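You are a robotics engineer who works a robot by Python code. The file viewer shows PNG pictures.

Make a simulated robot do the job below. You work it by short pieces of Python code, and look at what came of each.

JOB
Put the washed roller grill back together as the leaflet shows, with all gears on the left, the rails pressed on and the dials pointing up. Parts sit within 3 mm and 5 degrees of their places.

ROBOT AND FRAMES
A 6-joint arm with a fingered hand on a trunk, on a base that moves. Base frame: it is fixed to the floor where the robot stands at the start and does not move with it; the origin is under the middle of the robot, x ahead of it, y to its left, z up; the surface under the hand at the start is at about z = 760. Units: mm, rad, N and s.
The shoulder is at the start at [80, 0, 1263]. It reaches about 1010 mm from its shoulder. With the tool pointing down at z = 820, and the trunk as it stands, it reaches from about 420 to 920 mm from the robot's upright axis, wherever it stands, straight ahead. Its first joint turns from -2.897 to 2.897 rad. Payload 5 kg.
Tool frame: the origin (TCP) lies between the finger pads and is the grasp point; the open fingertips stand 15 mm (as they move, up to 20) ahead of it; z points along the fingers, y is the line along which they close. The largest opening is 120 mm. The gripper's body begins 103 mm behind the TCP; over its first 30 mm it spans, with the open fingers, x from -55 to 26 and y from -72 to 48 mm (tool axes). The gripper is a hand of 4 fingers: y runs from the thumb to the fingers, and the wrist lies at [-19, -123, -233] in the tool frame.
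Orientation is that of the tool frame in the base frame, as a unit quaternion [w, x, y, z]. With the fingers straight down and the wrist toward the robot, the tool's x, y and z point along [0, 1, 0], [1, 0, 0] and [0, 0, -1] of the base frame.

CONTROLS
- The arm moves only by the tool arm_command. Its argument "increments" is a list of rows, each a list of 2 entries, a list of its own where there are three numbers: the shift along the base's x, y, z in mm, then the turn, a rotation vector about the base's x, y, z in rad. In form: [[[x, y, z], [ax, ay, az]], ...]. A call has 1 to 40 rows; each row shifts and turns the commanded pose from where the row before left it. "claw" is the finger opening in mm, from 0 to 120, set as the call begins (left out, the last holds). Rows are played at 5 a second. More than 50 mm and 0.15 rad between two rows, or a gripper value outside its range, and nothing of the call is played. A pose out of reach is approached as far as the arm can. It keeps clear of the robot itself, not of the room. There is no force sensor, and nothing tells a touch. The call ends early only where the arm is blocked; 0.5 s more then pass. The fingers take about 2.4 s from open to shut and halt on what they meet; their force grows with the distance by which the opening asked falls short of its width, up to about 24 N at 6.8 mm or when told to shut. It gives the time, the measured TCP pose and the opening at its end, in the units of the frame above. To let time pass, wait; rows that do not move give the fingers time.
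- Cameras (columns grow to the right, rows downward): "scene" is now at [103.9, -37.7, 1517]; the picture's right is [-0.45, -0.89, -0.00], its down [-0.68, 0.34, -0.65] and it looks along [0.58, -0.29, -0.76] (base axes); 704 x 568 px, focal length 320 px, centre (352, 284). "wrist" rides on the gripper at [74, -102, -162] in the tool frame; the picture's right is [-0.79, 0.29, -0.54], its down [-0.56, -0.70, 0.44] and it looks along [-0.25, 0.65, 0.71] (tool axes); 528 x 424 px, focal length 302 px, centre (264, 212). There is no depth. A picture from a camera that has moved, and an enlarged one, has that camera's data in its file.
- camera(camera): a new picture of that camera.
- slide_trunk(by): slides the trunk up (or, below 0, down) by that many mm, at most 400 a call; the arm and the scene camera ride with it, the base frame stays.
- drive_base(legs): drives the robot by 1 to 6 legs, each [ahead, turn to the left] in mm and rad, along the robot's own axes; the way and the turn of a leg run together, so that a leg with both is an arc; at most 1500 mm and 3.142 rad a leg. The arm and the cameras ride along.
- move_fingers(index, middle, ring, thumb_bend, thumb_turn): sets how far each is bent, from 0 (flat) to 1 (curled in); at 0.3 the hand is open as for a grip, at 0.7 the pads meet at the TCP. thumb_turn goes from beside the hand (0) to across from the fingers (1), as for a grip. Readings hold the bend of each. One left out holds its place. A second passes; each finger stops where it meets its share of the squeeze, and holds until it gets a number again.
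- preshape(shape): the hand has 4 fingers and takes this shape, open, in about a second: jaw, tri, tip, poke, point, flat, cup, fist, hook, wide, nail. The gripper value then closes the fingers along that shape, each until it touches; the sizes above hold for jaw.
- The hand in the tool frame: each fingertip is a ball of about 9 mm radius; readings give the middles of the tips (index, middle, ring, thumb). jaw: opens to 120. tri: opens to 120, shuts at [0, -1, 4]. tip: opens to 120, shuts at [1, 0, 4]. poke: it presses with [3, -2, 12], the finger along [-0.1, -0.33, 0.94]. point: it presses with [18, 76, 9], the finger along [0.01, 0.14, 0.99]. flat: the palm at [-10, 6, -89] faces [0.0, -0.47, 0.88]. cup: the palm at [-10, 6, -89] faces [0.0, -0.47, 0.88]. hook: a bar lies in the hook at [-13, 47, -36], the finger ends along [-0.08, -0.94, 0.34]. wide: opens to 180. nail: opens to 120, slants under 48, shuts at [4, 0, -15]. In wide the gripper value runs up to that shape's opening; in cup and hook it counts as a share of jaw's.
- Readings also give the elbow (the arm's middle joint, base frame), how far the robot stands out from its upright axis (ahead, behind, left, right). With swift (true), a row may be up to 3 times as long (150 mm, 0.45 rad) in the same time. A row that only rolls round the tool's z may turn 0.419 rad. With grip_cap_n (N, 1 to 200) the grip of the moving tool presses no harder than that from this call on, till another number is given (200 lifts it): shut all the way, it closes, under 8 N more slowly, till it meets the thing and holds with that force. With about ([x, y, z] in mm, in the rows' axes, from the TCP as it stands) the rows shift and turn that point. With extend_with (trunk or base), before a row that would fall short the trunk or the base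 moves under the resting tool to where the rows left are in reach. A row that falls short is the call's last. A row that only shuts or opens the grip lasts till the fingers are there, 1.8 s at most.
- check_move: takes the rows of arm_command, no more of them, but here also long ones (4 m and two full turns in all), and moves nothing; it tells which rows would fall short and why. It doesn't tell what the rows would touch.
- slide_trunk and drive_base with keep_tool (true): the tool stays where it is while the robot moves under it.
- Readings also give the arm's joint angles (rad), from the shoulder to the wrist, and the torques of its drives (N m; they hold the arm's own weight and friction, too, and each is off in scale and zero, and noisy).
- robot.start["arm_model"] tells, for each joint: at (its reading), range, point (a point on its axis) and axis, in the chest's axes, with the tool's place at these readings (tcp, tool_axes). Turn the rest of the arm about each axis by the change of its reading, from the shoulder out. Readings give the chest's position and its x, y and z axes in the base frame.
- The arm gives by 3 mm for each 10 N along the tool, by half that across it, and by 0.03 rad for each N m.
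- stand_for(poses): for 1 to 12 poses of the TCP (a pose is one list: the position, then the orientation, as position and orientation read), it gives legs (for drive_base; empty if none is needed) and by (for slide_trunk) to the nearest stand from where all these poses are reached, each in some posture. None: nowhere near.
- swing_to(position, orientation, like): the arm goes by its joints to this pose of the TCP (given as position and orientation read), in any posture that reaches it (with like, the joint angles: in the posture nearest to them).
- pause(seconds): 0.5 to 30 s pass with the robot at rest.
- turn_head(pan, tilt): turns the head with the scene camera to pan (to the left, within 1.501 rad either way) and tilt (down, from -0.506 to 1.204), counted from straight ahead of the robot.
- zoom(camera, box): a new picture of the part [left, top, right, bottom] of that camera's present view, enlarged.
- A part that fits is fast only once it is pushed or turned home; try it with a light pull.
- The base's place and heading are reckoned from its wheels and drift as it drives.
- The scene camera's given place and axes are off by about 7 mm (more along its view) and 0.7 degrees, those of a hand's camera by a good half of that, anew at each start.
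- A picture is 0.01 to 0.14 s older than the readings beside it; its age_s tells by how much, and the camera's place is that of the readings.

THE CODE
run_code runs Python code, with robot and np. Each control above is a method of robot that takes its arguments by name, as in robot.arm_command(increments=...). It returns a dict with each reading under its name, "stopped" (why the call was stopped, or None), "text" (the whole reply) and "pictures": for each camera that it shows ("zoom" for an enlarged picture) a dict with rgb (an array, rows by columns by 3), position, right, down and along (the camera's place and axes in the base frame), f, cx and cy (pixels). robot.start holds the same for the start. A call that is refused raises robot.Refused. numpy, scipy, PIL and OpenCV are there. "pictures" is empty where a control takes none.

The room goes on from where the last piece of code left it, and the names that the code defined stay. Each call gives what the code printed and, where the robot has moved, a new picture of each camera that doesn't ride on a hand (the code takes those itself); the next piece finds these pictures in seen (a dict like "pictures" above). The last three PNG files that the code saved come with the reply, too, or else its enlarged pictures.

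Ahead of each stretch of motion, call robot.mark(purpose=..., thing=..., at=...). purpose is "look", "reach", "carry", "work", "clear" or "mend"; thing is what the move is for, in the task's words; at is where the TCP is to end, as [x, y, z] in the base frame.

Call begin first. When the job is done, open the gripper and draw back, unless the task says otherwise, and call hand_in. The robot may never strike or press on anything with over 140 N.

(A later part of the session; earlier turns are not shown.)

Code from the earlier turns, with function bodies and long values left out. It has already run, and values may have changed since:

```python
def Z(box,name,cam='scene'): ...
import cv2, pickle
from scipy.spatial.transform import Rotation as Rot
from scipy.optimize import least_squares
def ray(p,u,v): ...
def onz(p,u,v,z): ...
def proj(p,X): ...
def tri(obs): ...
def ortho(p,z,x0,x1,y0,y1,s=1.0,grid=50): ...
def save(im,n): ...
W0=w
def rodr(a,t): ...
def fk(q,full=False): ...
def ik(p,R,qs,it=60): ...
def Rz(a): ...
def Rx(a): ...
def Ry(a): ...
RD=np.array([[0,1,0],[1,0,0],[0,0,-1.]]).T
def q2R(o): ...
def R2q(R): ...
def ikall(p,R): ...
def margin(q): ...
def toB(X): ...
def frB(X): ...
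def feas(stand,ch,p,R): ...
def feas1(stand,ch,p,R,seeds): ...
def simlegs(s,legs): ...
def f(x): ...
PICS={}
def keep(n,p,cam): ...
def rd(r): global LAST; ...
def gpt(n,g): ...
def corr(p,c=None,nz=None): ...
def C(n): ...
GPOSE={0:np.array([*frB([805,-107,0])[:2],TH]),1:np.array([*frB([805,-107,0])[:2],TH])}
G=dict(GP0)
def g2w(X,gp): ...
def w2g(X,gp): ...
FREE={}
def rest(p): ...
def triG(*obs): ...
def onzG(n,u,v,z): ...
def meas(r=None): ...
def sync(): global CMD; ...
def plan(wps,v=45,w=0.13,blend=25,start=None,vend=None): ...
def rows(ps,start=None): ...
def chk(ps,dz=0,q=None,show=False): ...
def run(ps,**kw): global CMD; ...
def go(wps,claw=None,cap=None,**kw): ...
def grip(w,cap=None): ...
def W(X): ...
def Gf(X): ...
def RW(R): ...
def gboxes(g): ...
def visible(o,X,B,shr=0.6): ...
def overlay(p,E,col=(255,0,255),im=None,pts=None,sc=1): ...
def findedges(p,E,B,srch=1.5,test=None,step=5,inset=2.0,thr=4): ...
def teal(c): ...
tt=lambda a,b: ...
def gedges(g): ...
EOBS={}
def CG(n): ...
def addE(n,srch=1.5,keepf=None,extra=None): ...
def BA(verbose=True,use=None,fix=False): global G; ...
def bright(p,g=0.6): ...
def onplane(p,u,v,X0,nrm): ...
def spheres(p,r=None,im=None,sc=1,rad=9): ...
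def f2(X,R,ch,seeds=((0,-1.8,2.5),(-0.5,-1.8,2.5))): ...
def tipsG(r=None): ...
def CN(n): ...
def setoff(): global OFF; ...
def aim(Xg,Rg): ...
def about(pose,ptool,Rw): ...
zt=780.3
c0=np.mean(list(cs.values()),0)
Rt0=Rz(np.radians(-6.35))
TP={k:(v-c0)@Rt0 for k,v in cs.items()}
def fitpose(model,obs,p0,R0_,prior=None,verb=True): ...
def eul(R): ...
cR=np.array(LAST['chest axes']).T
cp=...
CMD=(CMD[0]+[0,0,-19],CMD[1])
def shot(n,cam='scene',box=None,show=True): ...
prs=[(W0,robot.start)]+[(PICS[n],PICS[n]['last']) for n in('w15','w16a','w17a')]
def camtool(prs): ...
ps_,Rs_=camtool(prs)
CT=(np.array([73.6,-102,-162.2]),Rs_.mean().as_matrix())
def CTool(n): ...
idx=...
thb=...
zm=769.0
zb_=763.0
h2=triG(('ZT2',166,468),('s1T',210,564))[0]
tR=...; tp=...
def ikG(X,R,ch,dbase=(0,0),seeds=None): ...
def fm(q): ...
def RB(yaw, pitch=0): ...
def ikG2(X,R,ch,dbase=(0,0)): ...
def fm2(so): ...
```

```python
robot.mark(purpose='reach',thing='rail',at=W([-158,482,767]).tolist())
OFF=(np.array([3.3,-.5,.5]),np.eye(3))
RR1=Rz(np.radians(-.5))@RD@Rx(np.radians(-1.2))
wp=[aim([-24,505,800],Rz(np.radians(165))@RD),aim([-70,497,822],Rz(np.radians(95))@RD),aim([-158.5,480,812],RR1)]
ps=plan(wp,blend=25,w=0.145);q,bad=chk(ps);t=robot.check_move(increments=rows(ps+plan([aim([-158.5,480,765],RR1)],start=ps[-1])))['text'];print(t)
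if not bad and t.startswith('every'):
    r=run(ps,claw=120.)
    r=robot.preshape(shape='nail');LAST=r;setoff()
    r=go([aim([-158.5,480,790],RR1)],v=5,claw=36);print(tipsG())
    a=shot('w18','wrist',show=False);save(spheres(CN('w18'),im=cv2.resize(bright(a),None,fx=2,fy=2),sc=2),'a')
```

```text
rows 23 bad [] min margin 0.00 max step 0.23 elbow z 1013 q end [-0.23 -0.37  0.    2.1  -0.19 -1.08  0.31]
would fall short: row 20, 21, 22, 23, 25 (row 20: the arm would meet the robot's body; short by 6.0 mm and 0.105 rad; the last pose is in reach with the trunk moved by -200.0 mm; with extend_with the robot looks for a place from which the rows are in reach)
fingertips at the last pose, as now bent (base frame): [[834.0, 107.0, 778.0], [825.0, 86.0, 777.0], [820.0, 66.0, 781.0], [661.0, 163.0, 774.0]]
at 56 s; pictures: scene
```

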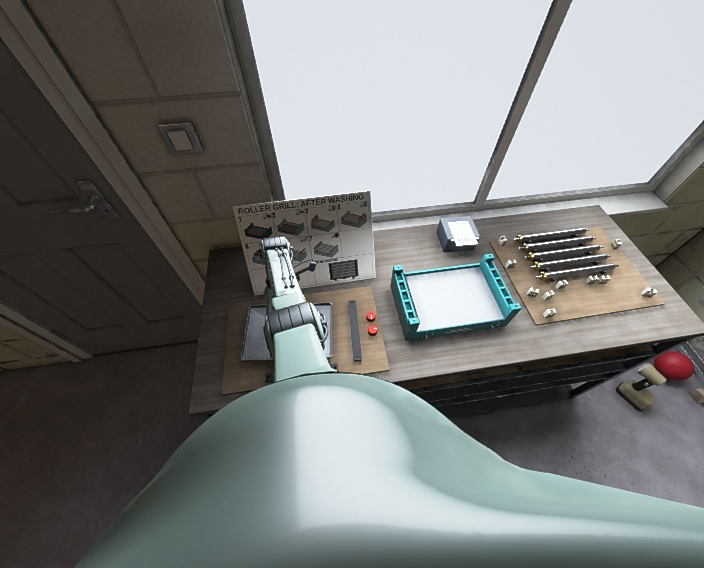

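```python
for ch in(1460,1480,1500,1520,1540):
    print(ch,[fm(ikG([-157,482,z],Rz(np.radians(y))@RD,ch)) for y in(179.5,172) for z in(765,790,805)],'put',fm(ikG([-80,745,760],Rz(1.57)@RD,ch)),fm(ikG([-80,745,790],Rz(1.57)@RD,ch)))
for dz in(-60,-100,-140,-180):
    ch=1422+dz;print(ch,fm(ikG([-157,482,765],RD,ch)),fm(ikG([-157,482,795],RD,ch)),'put',fm(ikG([-30,745,760],Rz(1.57)@RD,ch)),'handle',fm(ikG([88,500,765],Rz(1.45)@RD,ch)),fm(ikG([88,500,810],Rz(1.45)@RD,ch)))
for dx in(-120,-135,-145,-158):
  for yaw in(0,):
    ps=plan([aim([-24,505,800],Rz(np.radians(160))@RD),aim([-70,497,815],Rz(np.radians(80))@RD),aim([dx,480,790],RR1),aim([dx,480,765],RR1)],w=.145);chk(ps);print(dx,robot.check_move(increments=rows(ps))['text'].split('\n')[0])
```

```text
1460 [' --- ', ' --- ', ' --- ', ' --- ', ' --- ', ' --- '] put 0.85/0.3 0.77/0.3
1480 ['0.01/0.3', ' --- ', ' --- ', '0.02/0.3', ' --- ', ' --- '] put 0.91/0.4 0.82/0.3
1500 ['0.08/0.3', ' --- ', ' --- ', '0.10/0.3', '0.01/0.3', ' --- '] put 0.81/0.4 0.88/0.4
1520 ['0.07/0.4', '0.06/0.3', '0.01/0.3', '0.16/0.4', '0.08/0.3', '0.02/0.3'] put 0.67/0.4 0.87/0.4
1540 ['0.06/0.4', '0.07/0.4', '0.08/0.3', '0.14/0.4', '0.16/0.4', '0.10/0.3'] put 0.48/0.5 0.75/0.4
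1362 0.44/-0.3 0.36/-0.3 put 0.63/0.4 handle 0.52/0.6 0.41/0.6
1322 0.34/-0.3 0.26/-0.3 put 0.53/0.4 handle 0.42/0.6 0.31/0.6
1282 0.24/-0.3 0.17/-0.3 put 0.44/0.4 handle 0.33/0.6 0.23/0.6
1242 0.15/-0.2 0.08/-0.2 put 0.35/0.5 handle 0.24/0.6 0.15/0.7
rows 24 bad [] min margin 0.02 max step 0.22 elbow z 1013 q end [-0.19 -0.28  0.    1.89 -0.18 -0.97  0.29]
-120 every row is in reach
rows 24 bad [] min margin 0.02 max step 0.23 elbow z 1013 q end [-0.2  -0.31  0.    1.92 -0.19 -0.96  0.31]
-135 would fall short: row 22, 23 (row 22: the arm would meet the robot's body; short by 4.0 mm and 0.087 rad; the last pose is in reach with the trunk moved by 100.0 mm; with extend_with the robot looks for a place from which the rows are in reach)
rows 24 bad [] min margin 0.02 max step 0.23 elbow z 1013 q end [-0.21 -0.34  0.    1.93 -0.2  -0.96  0.32]
-145 would fall short: row 21, 22, 23 (row 21: the arm would meet the robot's body; short by 3.0 mm and 0.052 rad; the last pose is in reach with the trunk moved by 100.0 mm; with extend_with the robot looks for a place from which the rows are in reach)
rows 24 bad [] min margin 0.02 max step 0.24 elbow z 1013 q end [-0.23 -0.37  0.    1.95 -0.21 -0.95  0.34]
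-158 would fall short: row 21, 22, 23 (row 21: the arm would meet the robot's body; short by 9.0 mm and 0.14 rad; the last pose is in reach with the trunk moved by -200.0 mm; with extend_with the robot looks for a place from which the rows are in reach)
at 56 s; pictures: scene
```

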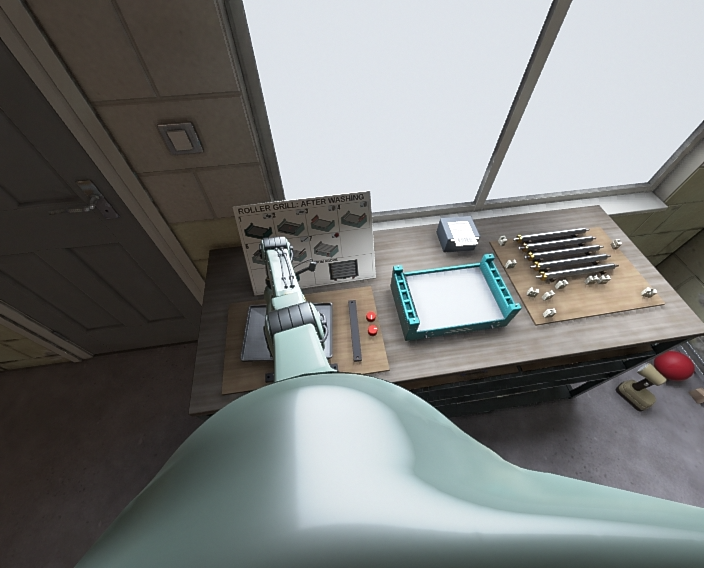

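```python
for db in((-50,-2),(-70,-3)):
 for ch in(1422,1450):
  for lean in(12,20):
    Lh=Ry(np.radians(lean))
    if (Rz(np.pi/2)@RD@Lh)[0,2]<0: Lh=Lh.T
    print(db,ch,lean,'rail',fm(ikG([-157,482,765],RD,ch,db)),'put',fm(ikG([-60,745,760],Rz(1.57)@RD,ch,db)),'handle',fm(ikG([90,500,765],Rz(1.45)@RD@Lh,ch,db)),
      'cw',[fm(ikG(np.array([-85,520,765])+Rz(a)@[108,0,0],Rz(a+np.pi/2)@RD@Lh,ch,db)) for a in(-1,-2,-2.6,-np.pi)],fm(ikG([-268,490,765],Rz(-np.pi/2)@RD@Lh,ch,db)))
```

```text
(-50, -2) 1422 12 rail 0.71/-0.2 put 0.82/0.5 handle 0.50/0.7 cw ['1.02/0.1', '0.73/-0.1', '0.25/0.0', ' --- ']  --- 
(-50, -2) 1422 20 rail 0.71/-0.2 put 0.82/0.5 handle 0.76/0.6 cw ['1.00/0.0', '0.63/-0.0', '0.17/0.1', ' --- ']  --- 
(-50, -2) 1450 12 rail 0.80/-0.2 put 0.68/0.6 handle  ---  cw ['1.10/0.1', '0.80/-0.1', '0.32/0.0', '0.03/0.2']  --- 
(-50, -2) 1450 20 rail 0.80/-0.2 put 0.68/0.6 handle 0.57/0.6 cw ['1.10/0.1', '0.70/-0.0', '0.24/0.1', ' --- ']  --- 
(-70, -3) 1422 12 rail 0.75/-0.2 put 0.70/0.6 handle  ---  cw ['1.04/0.1', '0.74/-0.0', '0.27/0.1', ' --- ']  --- 
(-70, -3) 1422 20 rail 0.75/-0.2 put 0.70/0.6 handle 0.59/0.7 cw ['1.06/0.1', '0.65/0.0', '0.19/0.2', ' --- ']  --- 
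(-70, -3) 1450 12 rail 0.84/-0.2 put 0.48/0.7 handle  ---  cw ['1.12/0.1', '0.81/-0.0', '0.34/0.1', '0.06/0.3']  --- 
(-70, -3) 1450 20 rail 0.84/-0.2 put 0.48/0.7 handle  ---  cw ['1.16/0.1', '0.71/0.0', '0.26/0.2', '0.03/0.4']  ---
at 56 s; pictures: none, as the robot has not moved
```

```python
for db in((-45,-2),):
 for ch in(1400,1422,1450):
  for lean in(8,15,22):
    Lh=Ry(np.radians(lean))
    if (Rz(-np.pi/2)@RD@Lh)[0,2]<0: Lh=Lh.T
    print(db,ch,lean,'put',fm(ikG([-60,745,760],Rz(-1.57)@RD,ch,db)),'handle',fm(ikG([90,500,765],Rz(1.45-np.pi)@RD@Lh,ch,db)),fm(ikG([90,500,795],Rz(1.45-np.pi)@RD@Lh,ch,db)),
      'ccw',[fm(ikG(np.array([-85,520,765])+Rz(a)@[108,0,0],Rz(a-np.pi/2)@RD@Lh,ch,db)) for a in(0,1,2,2.6,np.pi)],fm(ikG([-268,490,765],Rz(np.pi/2)@RD@Lh,ch,db)))
print(ikG([-268,490,765],Rz(np.pi/2)@RD,1422,(-45,0)),ikG([-268,490,765],Rz(-np.pi/2)@RD,1500,(-45,0)))
```

```text
(-45, -2) 1400 8 put  ---  handle  ---   ---  ccw ['0.39/0.6', '0.76/0.2', '0.82/-0.1', '0.63/-0.0', '0.24/0.1'] 0.17/-0.1
(-45, -2) 1400 15 put  ---  handle  ---  0.50/0.7 ccw ['0.43/0.5', '0.87/0.1', '0.85/-0.0', '0.55/0.0', '0.18/0.2'] 0.10/-0.0
(-45, -2) 1400 22 put  ---  handle 0.52/0.7 0.52/0.6 ccw ['0.49/0.4', '0.99/0.1', '0.90/-0.0', '0.48/0.1', '0.13/0.2'] 0.04/0.0
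(-45, -2) 1422 8 put  ---  handle  ---   ---  ccw ['0.46/0.6', '0.82/0.2', '0.88/-0.1', '0.68/-0.0', '0.30/0.1'] 0.23/-0.1
(-45, -2) 1422 15 put  ---  handle  ---  0.36/0.8 ccw ['0.49/0.5', '0.93/0.1', '0.92/-0.0', '0.60/0.0', '0.23/0.2'] 0.15/-0.0
(-45, -2) 1422 22 put  ---  handle  ---  0.59/0.7 ccw ['0.55/0.4', '1.05/0.1', '0.97/-0.0', '0.53/0.1', '0.18/0.2'] 0.09/0.0
(-45, -2) 1450 8 put  ---  handle  ---   ---  ccw ['0.53/0.6', '0.89/0.2', '0.97/-0.0', '0.75/-0.0', '0.36/0.1'] 0.29/-0.1
(-45, -2) 1450 15 put  ---  handle  ---   ---  ccw ['0.59/0.5', '1.00/0.2', '1.01/-0.0', '0.67/0.0', '0.30/0.2'] 0.22/-0.0
(-45, -2) 1450 22 put  ---  handle  ---  0.17/0.8 ccw ['0.63/0.5', '1.13/0.1', '1.06/-0.0', '0.60/0.1', '0.25/0.3'] 0.16/0.1
[ 0.15 -0.17  0.    1.81  0.65 -1.69 -1.62] [-0.63 -0.06  0.    1.47 -0.51 -1.81  2.22]
at 56 s; pictures: none, as the robot has not moved
```

```python
wp=[aim([-24,505,798],Rz(np.radians(160))@RD),aim([-65,495,815],Rz(np.radians(85))@RD),aim([-108.5,481.5,805],RR1)]
ps=plan(wp,blend=25,w=0.145);q,bad=chk(ps);t=robot.check_move(increments=rows(ps))['text'];print(t)
def locate(names,st,srch=(4,2,1.3)):
    for s in srch:
        for n in names: addE(n,s)
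        def res(x):
            o=[];E=gedges(G)
            for n in names:
                m=EOBS[n];q=corr(PICS[n]);e=E[m[:,0].astype(int)];Xw=g2w(e[:,0]+m[:,1:2]*(e[:,1]-e[:,0]),x)
                o.append(((proj(q,Xw)-m[:,2:4])*m[:,4:6]).sum(1)*np.linalg.norm(Xw-q['position'],axis=1)/q['f'])
            return np.concatenate(o)
        r_=least_squares(res,GPOSE[st],loss='cauchy',f_scale=s/4,x_scale=[1,1,.005]);GPOSE[st]=r_.x
    print('grill',r_.x[:2],np.degrees(r_.x[2]).round(2),'n',len(r_.fun),'med',np.median(abs(r_.fun)).round(2))
def boxfor(X,cam='scene',size=(117,94),p=None):
    p=corr(keep('_t',robot.camera(camera=cam)['pictures'][cam],cam)) if p is None else p
    u,v=proj(p,W(X));H,Wd=(568,704) if cam=='scene' else (424,528)
    u=np.clip(u,size[0]/2,Wd-size[0]/2);v=np.clip(v,size[1]/2,H-size[1]/2)
    return [u-size[0]/2,v-size[1]/2,u+size[0]/2,v+size[1]/2]
def moved(dp):
    global CMD
    CMD=(CMD[0]+dp,CMD[1])
if not bad and t.startswith('every'):
    r=run(ps,claw=120.);p_before=meas()[0];rb=np.array(r['robot x, y, heading'])
    r=robot.drive_base(legs=[[-50,0]]);rd(r);print(rb,r['robot x, y, heading']);STAND=2;GPOSE[2]=GPOSE[1].copy()
    r=robot.preshape(shape='nail');LAST=r
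    moved(np.r_[(np.array(r['robot x, y, heading'])-rb)[:2],0]);setoff();print(OFF[0],Gf(meas()[0]))
    shot('s19L',box=boxfor([0,150,860]),show=False);shot('s19R',box=boxfor([0,-150,860]),show=False);locate(['s19L','s19R'],2);print(GPOSE[1])
    a=shot('w19','wrist',show=False);save(spheres(CN('w19'),im=cv2.resize(bright(a),None,fx=2,fy=2),sc=2),'a')
```

```text
rows 23 bad [] min margin 0.03 max step 0.21 elbow z 1013 q end [-0.19 -0.25  0.    1.98 -0.16 -1.09  0.26]
every row is in reach
fingertips at the last pose, as now bent (base frame): [[881.0, 90.0, 818.0], [873.0, 69.0, 817.0], [867.0, 50.0, 821.0], [709.0, 146.0, 814.0]]
stopped None t 60.4 pos [795.3, 114.8, 804.5] w 114.4 q [-0.187, -0.244, 0.0, 1.979, -0.162, -1.086, 0.264]
  err [ 2.84 -1.19  0.  ] [ 1.7 -3.8 -4.7] tips [[8.2, 69.6, 3.5], [-13.9, 69.1, 5.7], [-34.8, 69.9, 0.3], [-0.3, -69.7, 1.3]]
stopped None t 62.0 pos [747.9, 131.6, 803.7] w 114.4 q [-0.185, -0.244, 0.0, 1.981, -0.159, -1.086, 0.258]
[312.9  201.    -0.32] [264.3, 220.7, -0.322]
[ 3.14 -3.79  0.6 ] [-159.92  480.01  805.1 ]
grill [ 730.4  -373.92] -20.23 n 348 med 0.07
[ 730.81 -373.79   -0.35]
at 65 s; pictures: scene, a.png
```

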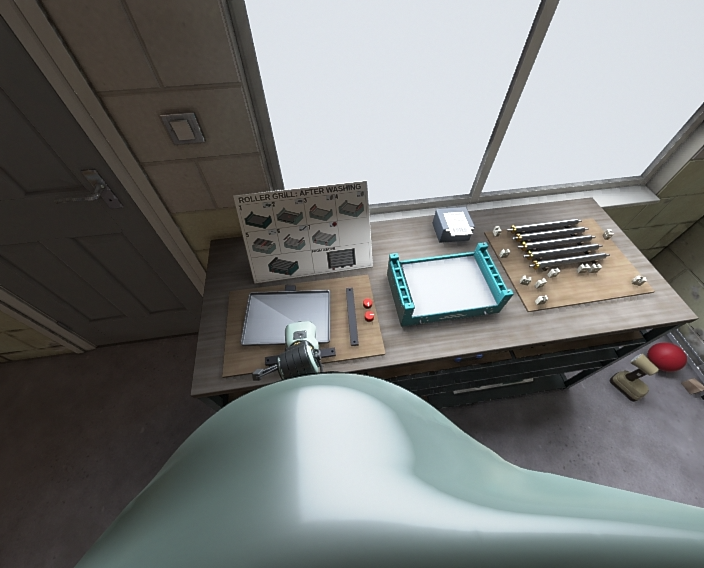

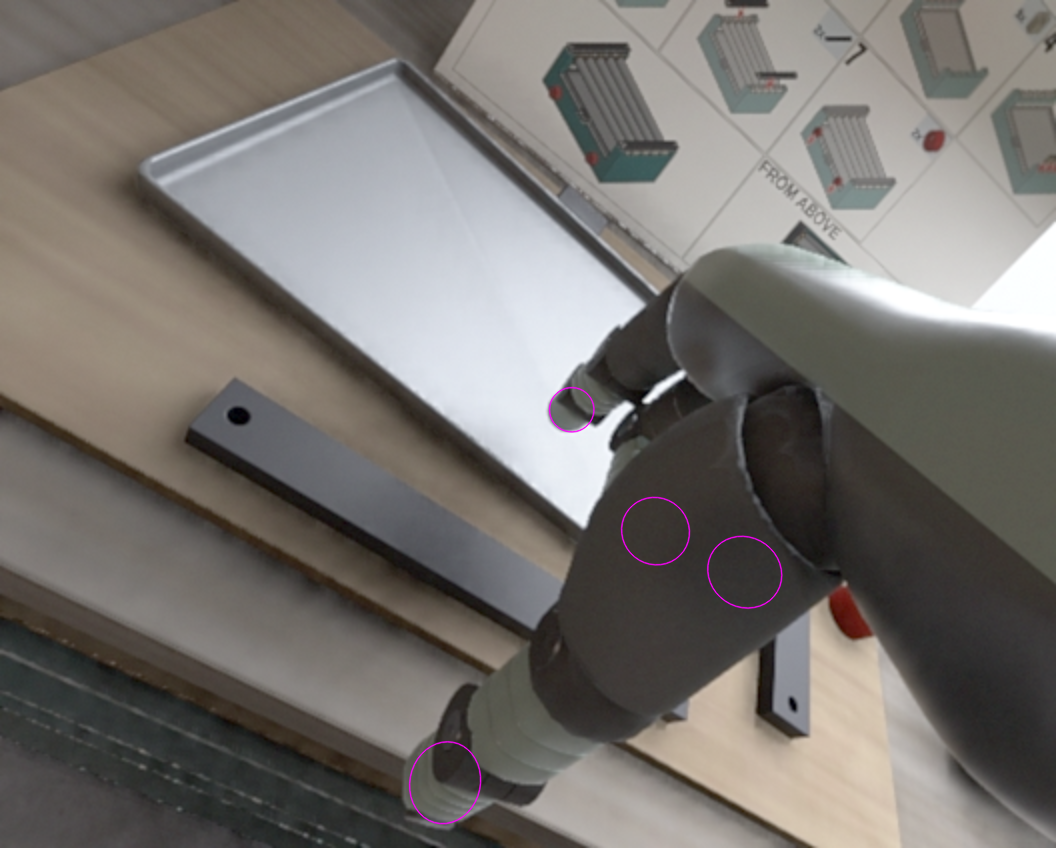

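```python
print(onzG('w19',119,207.5,781),h2)
tg=np.array([-158.3,480,765.5])
ps=plan([aim([-158.5,480,792],RR1)],v=2.2)+plan([aim(tg,RR1)],v=12,start=aim([-158.5,480,792],RR1));chk(ps)
r=run(ps,claw=34.);print(Gf(meas()[0]));print(tipsG())
a=shot('w20','wrist',[200,205,340,345],False);save(spheres(CN('w20'),im=cv2.resize(bright(a),None,fx=2,fy=2),sc=2),'a')
```

```text
[-157.47  578.63  781.  ] [-156.57  576.74  781.19]
rows 14 bad [] min margin 0.59 max step 0.02 elbow z 1018 q end [-0.2  -0.24  0.    1.86 -0.18 -0.98  0.3 ]
stopped None t 72.0 pos [749.7, 130.1, 769.6] w 34.2 q [-0.182, -0.241, 0.0, 1.868, -0.169, -0.965, 0.278]
  err [ 4.99 -4.9   4.7 ] [ -1.5 -18.2   6.2] tips [[4.5, 24.5, -15.7], [-11.3, -4.9, -56.2], [-32.5, -9.4, -65.4], [3.0, -27.3, -16.8]]
[-156.18  479.6   769.6 ]
[[-132.25  483.92  786.2 ]
 [-163.2   468.13  825.54]
 [-168.14  446.92  834.49]
 [-184.07  482.68  785.4 ]]
at 72 s; pictures: scene, a.png
```

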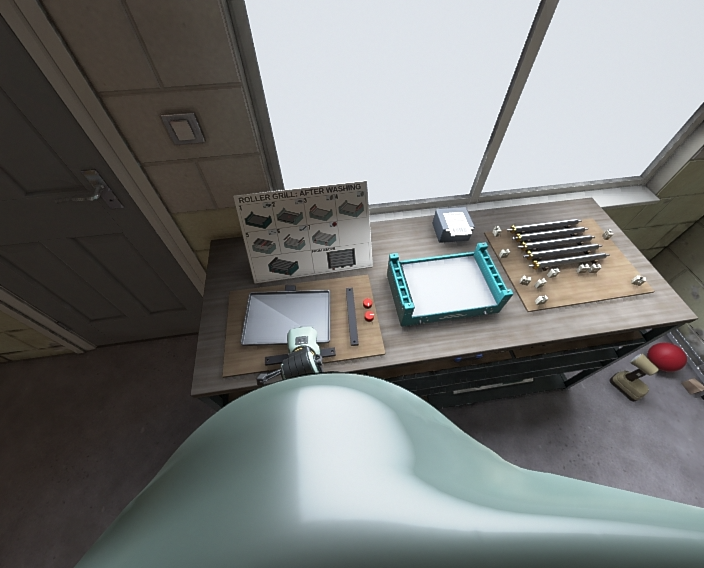

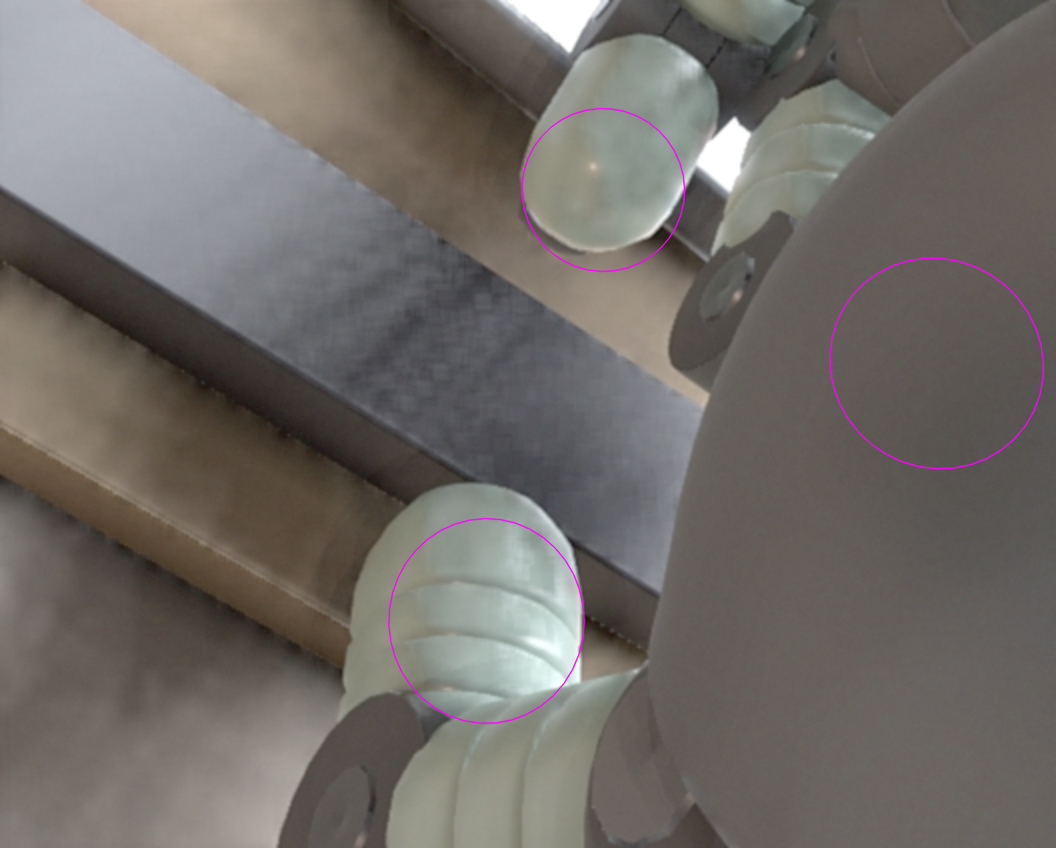

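```python
def CL(n,r=None):   # wrist picture placed by the TCP reading
    r=PICS[n]['last'] if r is None else r;P_,R_=meas(r);q=CTool(n);gp=GPOSE[q['stand']]
    q['position']=w2g(P_+R_@q['position'],gp)
    for k in('right','down','along'): q[k]=(R_@q[k])@Rz(gp[2])
    return q
for cam in(CL('w20'),CG('w20')):
  for z in(781,784):
    print(z,[onz(cam,u/2,v/2,z)[0].round(1) for u,v in[(85,0),(703,410),(0,190),(660,600)]])
  X0=onz(cam,0,95,781);print('bottom',onplane(cam,0,131,X0,np.array([1.,0,0])))
print(LAST['joint torques'])
a=shot('w20b','wrist',[60,100,220,230],False);save(bright(a),'a');print(proj(CL('w20b'),h2),proj(CG('w20b'),h2))
```

```text
781 [np.float64(-146.4), np.float64(-147.3), np.float64(-170.2), np.float64(-170.9)]
784 [np.float64(-148.8), np.float64(-149.7), np.float64(-172.1), np.float64(-172.7)]
bottom [-170.24  533.62  770.09]
781 [np.float64(-145.4), np.float64(-146.5), np.float64(-169.2), np.float64(-170.0)]
784 [np.float64(-147.8), np.float64(-148.8), np.float64(-171.1), np.float64(-171.9)]
bottom [-169.21  535.52  770.09]
[-1.01, 1.73, -0.96, 7.15, -0.31, 0.17, -0.08]
[242.98 263.62] [249.37 274.  ]
at 72 s; pictures: a.png
```

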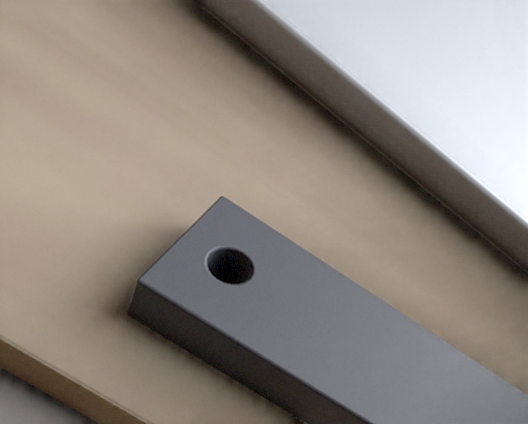

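```python
c=(CMD[0]+RW(np.eye(3))@[-3,0,0],CMD[1]);r=run([c]*7,claw=0.,grip_cap_n=12);print(Gf(meas()[0]),r['joint torques'],r['bend']);print(tipsG())
a=shot('w21','wrist',[200,205,340,345],False);save(spheres(CN('w21'),im=cv2.resize(bright(a),None,fx=2,fy=2),sc=2),'a')
```

```text
stopped None t 73.9 pos [746.8, 132.2, 769.0] w 18.8 q [-0.183, -0.246, 0.0, 1.873, -0.171, -0.969, 0.281]
  err [ 4.91 -3.84  4.1 ] [ -0.4 -12.7   1.8] tips [[5.5, 17.1, -15.3], [-12.0, -5.0, -62.8], [-33.2, -8.3, -71.0], [3.6, -20.3, -17.3]]
[-159.63  480.57  769.  ] [-0.93, 1.62, -0.8, 7.06, -0.18, 0.59, -0.03] [0.73, 0.96, 0.98, 0.48, 1.0]
[[-142.96  485.87  784.84]
 [-166.7   468.46  831.58]
 [-170.45  447.27  839.61]
 [-180.42  484.32  785.67]]
at 74 s; pictures: scene, a.png
```

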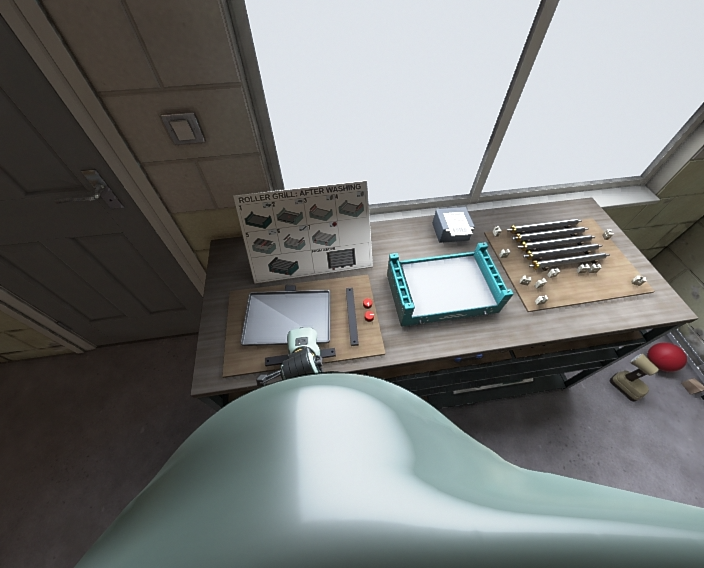

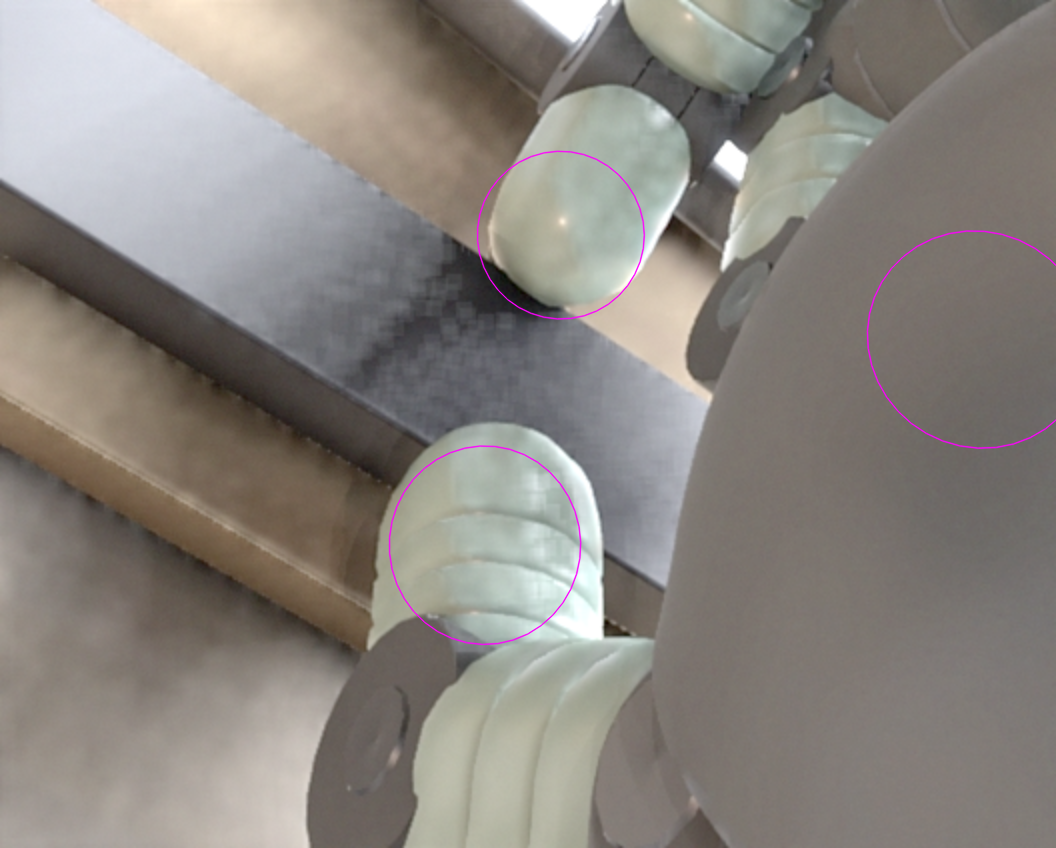

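```python
robot.mark(purpose='mend',thing='rail',at=W([-60,748,762]).tolist())
r=go([(CMD[0]+[0,0,24],None)],v=8);print(Gf(meas()[0]),r['joint torques'],r['bend']);print(tipsG())
a=shot('w22','wrist',[200,205,340,345],False);b=shot('w22b','wrist',[60,100,220,230],False);save(np.hstack([bright(a),bright(b)]),'a')
```

```text
rows 6 bad [] min margin 0.62 max step 0.02 elbow z 1017 q end [-0.2  -0.25  0.    1.94 -0.18 -1.05  0.29]
stopped None t 75.6 pos [744.5, 131.0, 791.7] w 18.0 q [-0.18, -0.251, 0.0, 1.946, -0.161, -1.045, 0.26]
  err [ 2.61 -5.04  2.8 ] [-0.  -2.7  1.7] tips [[4.4, 17.2, -14.6], [-11.1, -2.9, -68.9], [-32.7, -5.4, -77.4], [3.6, -20.3, -17.3]]
[-161.37  478.65  791.7 ] [-0.18, 4.8, -0.65, 11.24, -0.1, 1.34, -0.06] [0.73, 1.0, 1.0, 0.48, 1.0]
[[-144.45  482.89  806.67]
 [-165.87  467.62  860.53]
 [-168.76  446.05  868.98]
 [-182.01  482.45  808.56]]
at 76 s; pictures: scene, a.png
```

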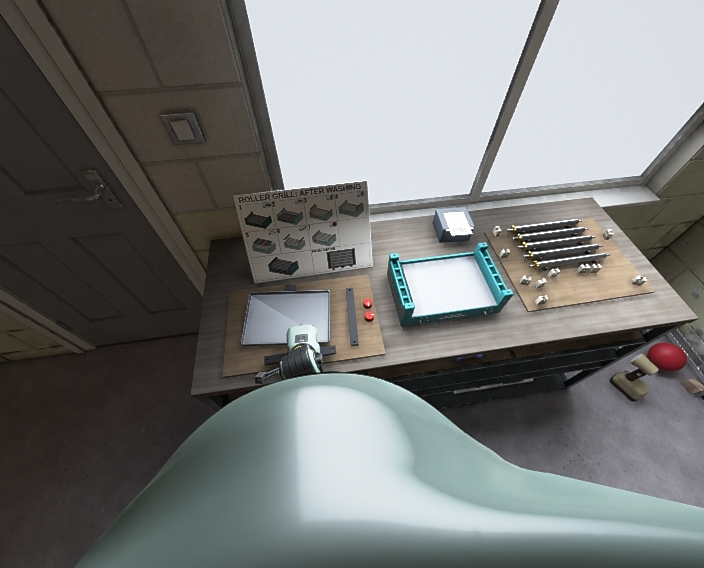

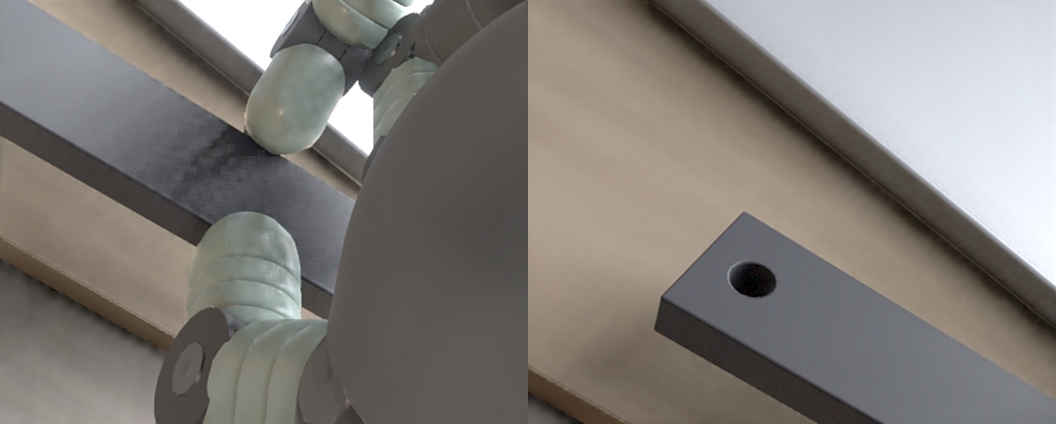

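```python
setoff();RR2=Rz(np.radians(90))@RD@Rx(np.radians(-1.2))
wp=[aim([-140,560,802],Rz(np.radians(20))@RD@Rx(np.radians(-1.2))),aim([-60,749,798],RR2),aim([-60,749,772],RR2)]
ps=plan(wp,v=30,w=0.11,blend=20);ps+=plan([aim([-60,749,762],RR2)],v=5,start=ps[-1]);q,bad=chk(ps);t=robot.check_move(increments=rows(ps))['text'];print(t)
if not bad and t.startswith('every'):
    r=run(ps);print(Gf(meas()[0]),r['joint torques']);print(tipsG())
    a=shot('w23','wrist',[200,205,340,345],False);b=shot('w23b','wrist',[60,100,220,230],False);save(np.hstack([bright(a),bright(b)]),'a')
```

```text
rows 22 bad [] min margin 0.63 max step 0.12 elbow z 1012 q end [-0.37  0.53  0.    0.86  0.66 -1.18 -1.35]
every row is in reach
fingertips at the last pose, as now bent (base frame): [[935.0, 368.0, 776.0], [942.0, 343.0, 829.0], [962.0, 333.0, 837.0], [923.0, 333.0, 777.0]]
stopped None t 80.1 pos [933.4, 351.6, 761.6] w 18.0 q [-0.363, 0.538, 0.0, 0.846, 0.668, -1.182, -1.365]
  err [ 2.9  -3.05  2.4 ] [6.3 2.  0.9] tips [[4.4, 17.2, -14.6], [-11.1, -2.9, -68.9], [-32.7, -5.4, -77.4], [3.6, -20.3, -17.3]]
[-60.41 750.96 761.6 ] [-1.19, 20.52, -0.49, 9.02, 1.19, 0.38, -0.05]
[[-64.7  767.79 776.66]
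 [-48.87 746.32 830.33]
 [-27.21 743.58 838.62]
 [-63.92 730.24 778.41]]
at 80 s; pictures: scene, a.png
```

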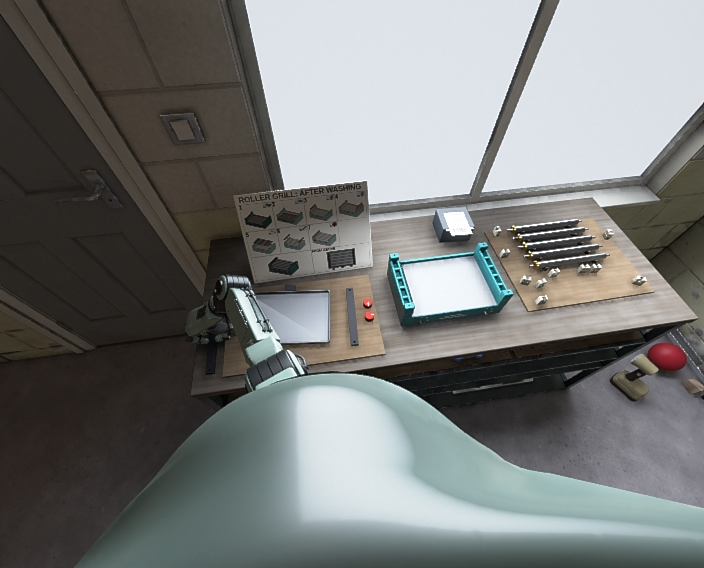

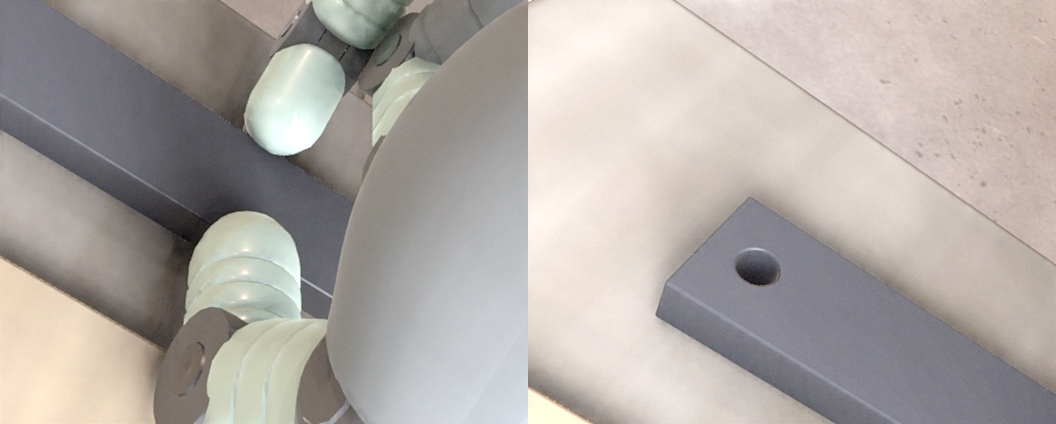

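```python
robot.mark(purpose='clear',thing='rail',at=W([-60,750,790]).tolist())
r=run([CMD]*3,claw=36.)
robot.mark(purpose='reach',thing='tray',at=W([90,501,766]).tolist())
Lh=Ry(np.radians(12))
if (Rz(np.pi/2)@RD@Lh)[0,2]<0: Lh=Lh.T
Lh=Lh@Rx(np.radians(-1.5))
RH=Rz(np.radians(82.9))@RD@Lh;mid=np.array([2.5,-1,-15.5])
HCc=np.array([90.3,501.4,0])
wp=[(CMD[0]+[0,0,32],None),aim(HCc+[-14,30,815]-RH@mid,RH),aim(HCc+[-2,0,806]-RH@mid,RH)]
ps=plan(wp,v=40,blend=25);q,bad=chk(ps);t=robot.check_move(increments=rows(ps+plan([aim(HCc+[0,0,781]-RH@mid,RH)],start=ps[-1])))['text'];print(t)
if not bad and t.startswith('every'):
    r=run(ps,claw=45.);print(tipsG())
    a=shot('w24','wrist',[170,200,340,345],False);save(spheres(CL('w24'),im=cv2.resize(bright(a),None,fx=2,fy=2),sc=2) if 0 else cv2.resize(bright(a),None,fx=2,fy=2),'a')
    print([proj(CL('w24'),tp+tR@TP[k])*2 for k in('hBL','hBR')])
```

```text
stopped None t 81.8 pos [933.4, 351.9, 761.6] w 35.4 q [-0.365, 0.538, 0.0, 0.846, 0.665, -1.18, -1.363]
  err [ 2.9  -2.75  2.4 ] [0.4 3.  2.9] tips [[2.7, 27.3, -14.9], [-12.3, -4.7, -55.4], [-33.6, -8.0, -66.0], [3.4, -27.6, -17.2]]
rows 11 bad [] min margin 0.64 max step 0.08 elbow z 1081 q end [ 0.07  0.68  0.    0.67  0.71 -1.18 -1.77]
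every row is in reach
fingertips at the last pose, as now bent (base frame): [[1001.0, 91.0, 780.0], [992.0, 60.0, 822.0], [1006.0, 48.0, 836.0], [975.0, 43.0, 780.0]]
stopped None t 84.5 pos [991.0, 63.9, 790.3] w 44.4 q [0.077, 0.7, 0.0, 0.635, 0.721, -1.178, -1.787]
  err [ 1.3  -5.79  1.71] [7.4 3.  3.6] tips [[1.6, 32.0, -15.7], [-12.1, -4.2, -54.8], [-33.6, -8.0, -66.0], [3.2, -32.8, -16.6]]
[[ 92.13 532.8  806.31]
 [ 93.35 495.   846.26]
 [111.55 488.59 861.41]
 [ 82.84 468.66 804.95]]
[array([597.42, 373.83]), array([518.66, 622.1 ])]
at 84 s; pictures: scene, a.png
```

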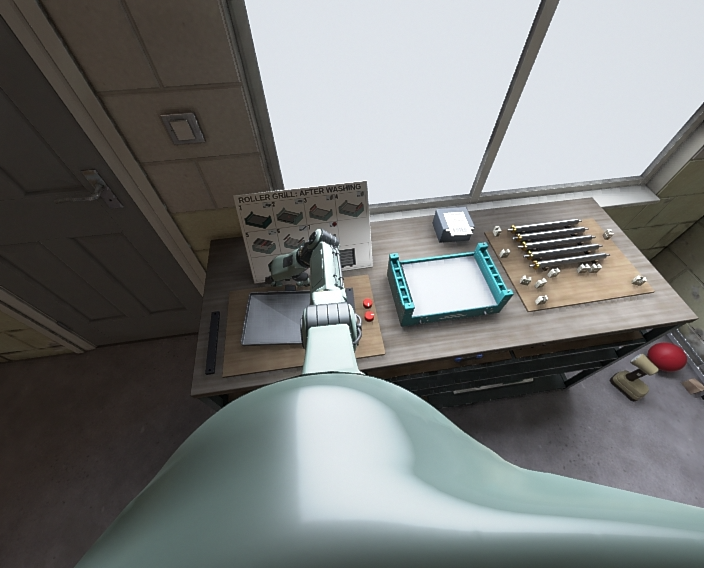

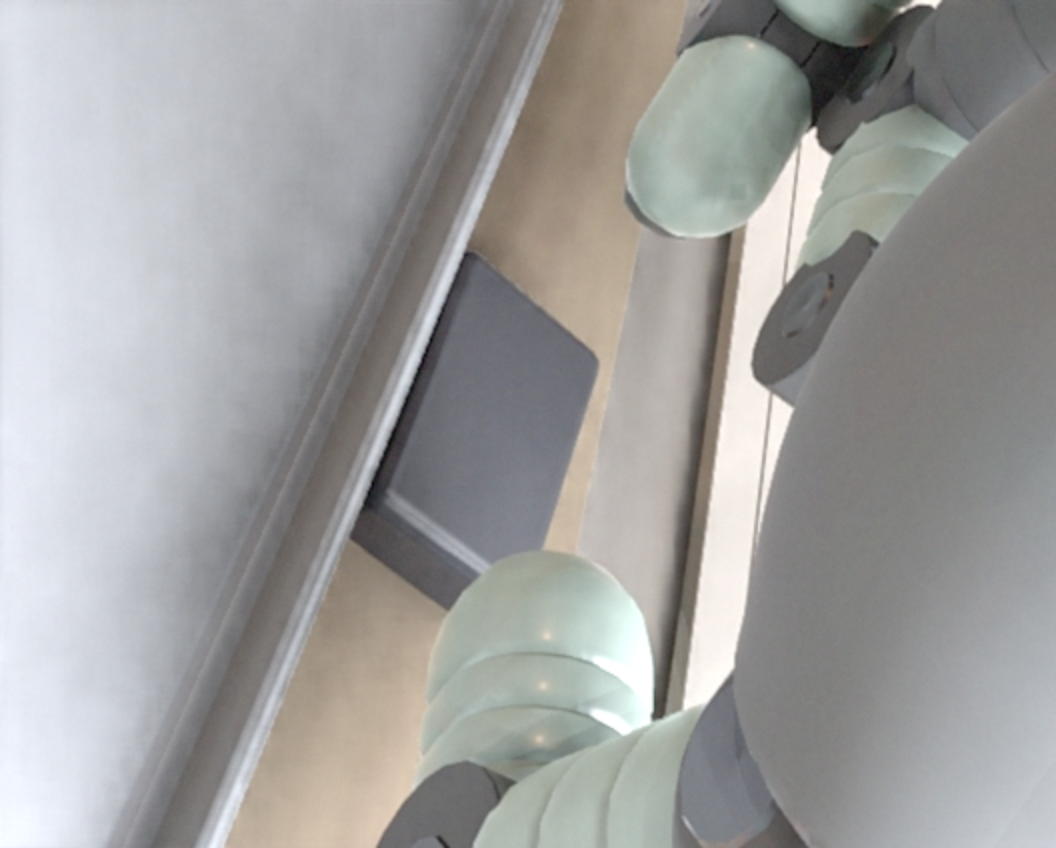

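```python
setoff();print(onz(CL('w24'),299,180,780.3),tp+tR@TP['hBL'])
r=go([aim(HCc+[2,1,781.5]-RH@mid,RH)],v=10);print(tipsG(),r['joint torques'])
r=run([CMD]*5,claw=0.,grip_cap_n=200);print(tipsG(),r['joint torques'])
a=shot('w25','wrist',[170,200,340,345],False);save(cv2.resize(bright(a),None,fx=2,fy=2),'a')
```

```text
[102.54 518.96 780.3 ] [102.79 517.06 780.44]
rows 5 bad [] min margin 0.41 max step 0.07 elbow z 1130 q end [ 0.06  0.76  0.    0.44  0.76 -1.06 -1.88]
stopped None t 86.0 pos [997.5, 66.1, 765.6] w 44.4 q [0.07, 0.81, 0.0, 0.342, 0.784, -1.033, -1.93]
  err [ 2.39 -3.9   0.42] [ 8.7 -0.   5.2] tips [[1.6, 32.0, -15.7], [-12.1, -4.2, -54.8], [-33.6, -8.0, -66.0], [3.2, -32.8, -16.6]]
[[ 97.31 537.16 781.51]
 [ 98.1  499.47 821.58]
 [116.15 493.09 836.93]
 [ 88.02 473.02 780.23]] [-0.79, 24.57, -1.19, 8.89, 1.19, -0.17, 0.05]
stopped None t 88.3 pos [997.4, 65.8, 766.0] w 28.2 q [0.07, 0.808, 0.0, 0.347, 0.782, -1.035, -1.927]
  err [ 2.29 -4.2   0.82] [5.  0.7 2.4] tips [[3.6, 22.8, -13.5], [-11.2, -3.2, -67.3], [-32.8, -5.8, -77.5], [2.9, -27.0, -16.0]]
[[ 94.83 528.02 778.99]
 [ 94.65 500.48 834.05]
 [113.13 495.29 848.51]
 [ 89.04 478.5  780.36]] [-2.44, 23.64, -0.83, 7.8, 1.31, -0.1, -0.04]
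at 88 s; pictures: scene, a.png
```

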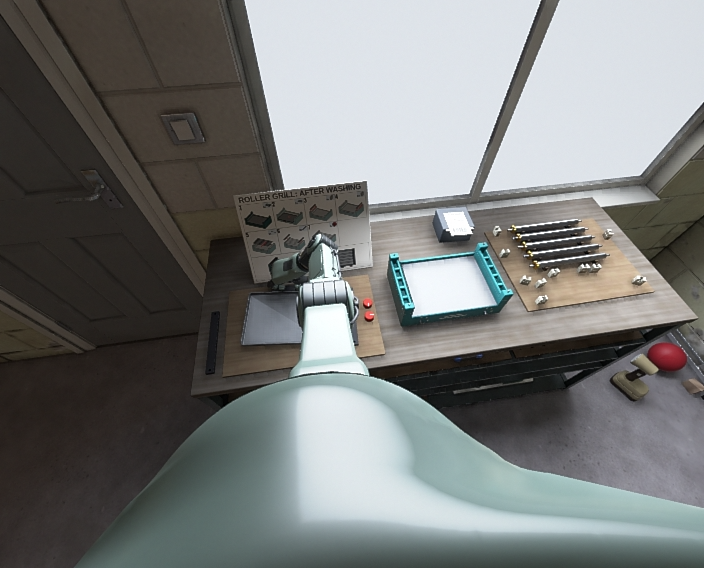

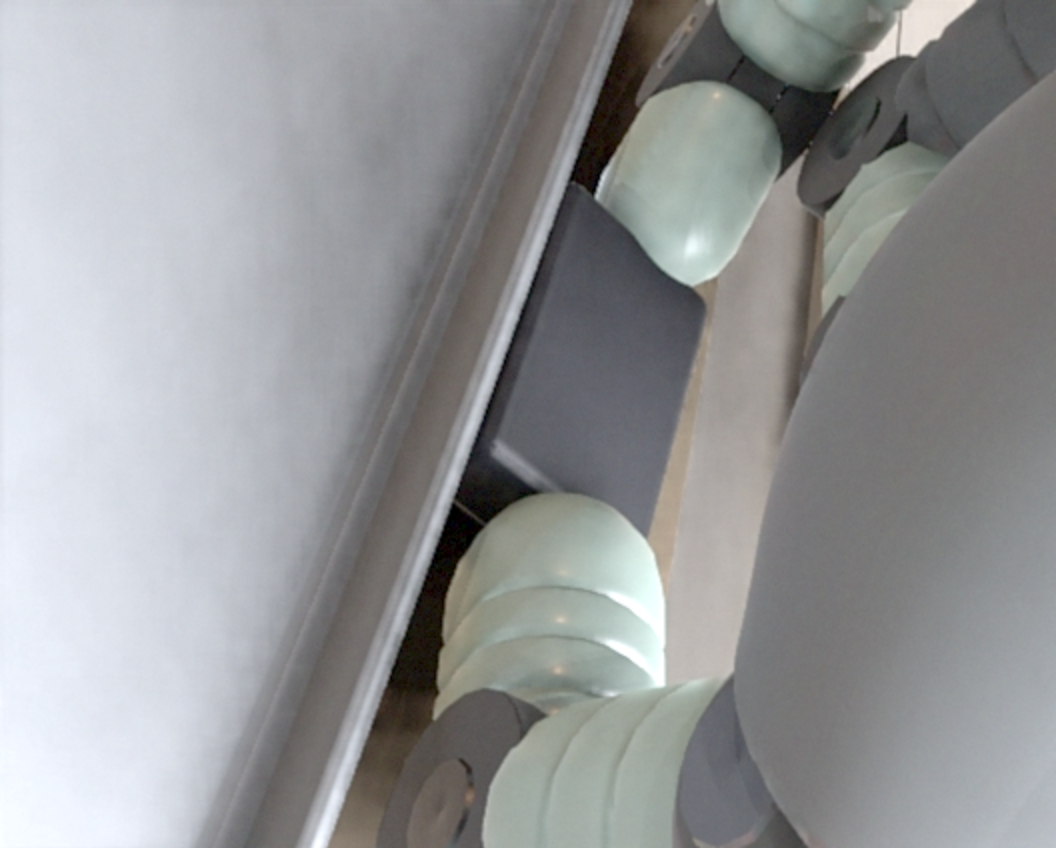

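```python
robot.mark(purpose='carry',thing='tray',at=W([-260,490,772]).tolist())
setoff();Pg,Rg=Gf(meas()[0]),Rz(-GPOSE[STAND][2])@meas()[1]
r=go([aim(Pg+[-2,0,14],Rg),aim(Pg+[-45,6,22],Rg)],v=12,blend=12);print(tipsG(),r['joint torques'])
a=shot('w26','wrist',[170,200,340,345],False);b=shot('w26f','wrist',show=False);save(np.hstack([bright(a),bright(b)]),'a')
shot('s26',box=boxfor([-62,520,780]))
```

```text
rows 7 bad [] min margin 0.47 max step 0.15 elbow z 1084 q end [ 0.05  0.51  0.    0.98  0.67 -1.26 -1.67]
stopped None t 90.0 pos [958.2, 87.8, 789.2] w 27.6 q [0.061, 0.52, 0.0, 0.956, 0.686, -1.267, -1.686]
  err [ 3.23 -3.39  2.02] [ 8.4 -2.2  2.9] tips [[3.6, 22.8, -13.5], [-11.1, -3.0, -69.3], [-33.3, -5.2, -77.8], [2.5, -26.0, -15.7]]
[[ 50.41 535.05 802.28]
 [ 49.66 507.49 859.16]
 [ 69.11 502.57 872.11]
 [ 45.21 486.47 803.26]] [-0.34, 21.09, -0.51, 9.68, 1.49, 0.12, 0.02]
at 90 s; pictures: scene, a.png, s26.png
```

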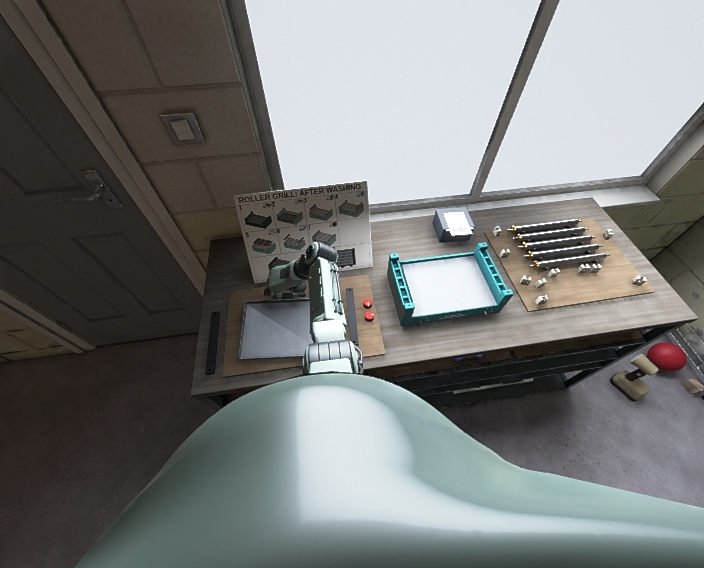

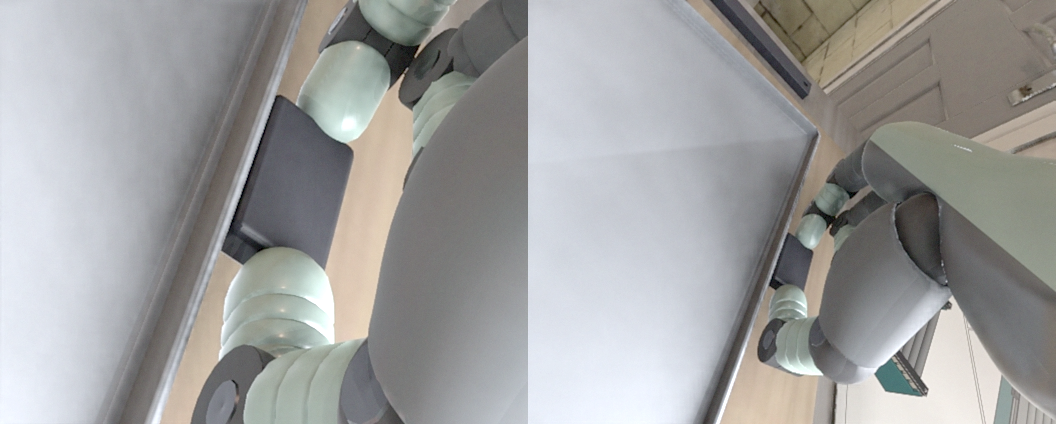

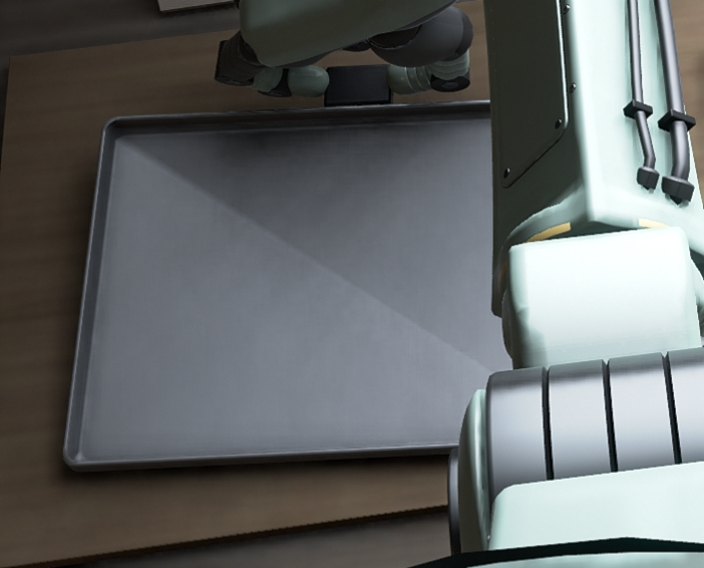

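```python
tp1,tR1=fitpose(TP,{'s26':dict(BL=(106,120),FL=(67,463),hBL=(329,67),hBR=(388,64)),'w26':dict(hBL=(352,148)),'w26f':dict(BL=(290,133))},tp+[-45,6,20],tR);print(tp1,eul(tR1),{k:round(float((tp1+tR1@v)[2]-zt),1) for k,v in TP.items()})
for n,uv in(('w25',[(576/2,182/2),(705/2,305/2),(455/2,500/2),(490/2,445/2)]),('w26',[(279,95),(352,148),(223,250),(243,225)])): print(n,uv)
a=shot('s26b',box=boxfor([-150,600,780],size=(58,47)));print(onzG('s26',67,463,780.5),onzG('s26',440,451,780.5))
```

```text
s26 [[0.2, 1.0], [-0.4, 0.4], [-1.5, 0.7], [0.9, 0.6]]
   w26 [[0.9, 1.0]]
   w26f [[1.1, 0.1]]
   sd [0.81 0.75 2.28 0.58 0.96 0.36]
[-61.73 519.89 790.51] [-0.29 -6.09 -6.16] {'BR': 20.6, 'BL': 19.3, 'FL': -0.3, 'FR': 1.1, 'hBL': 22.8, 'hBR': 22.7}
w25 [(288.0, 91.0), (352.5, 152.5), (227.5, 250.0), (245.0, 222.5)]
w26 [(279, 95), (352, 148), (223, 250), (243, 225)]
[-138.72  660.64  780.5 ] [-160.58  480.6   780.5 ]
at 90 s; pictures: s26b.png
```

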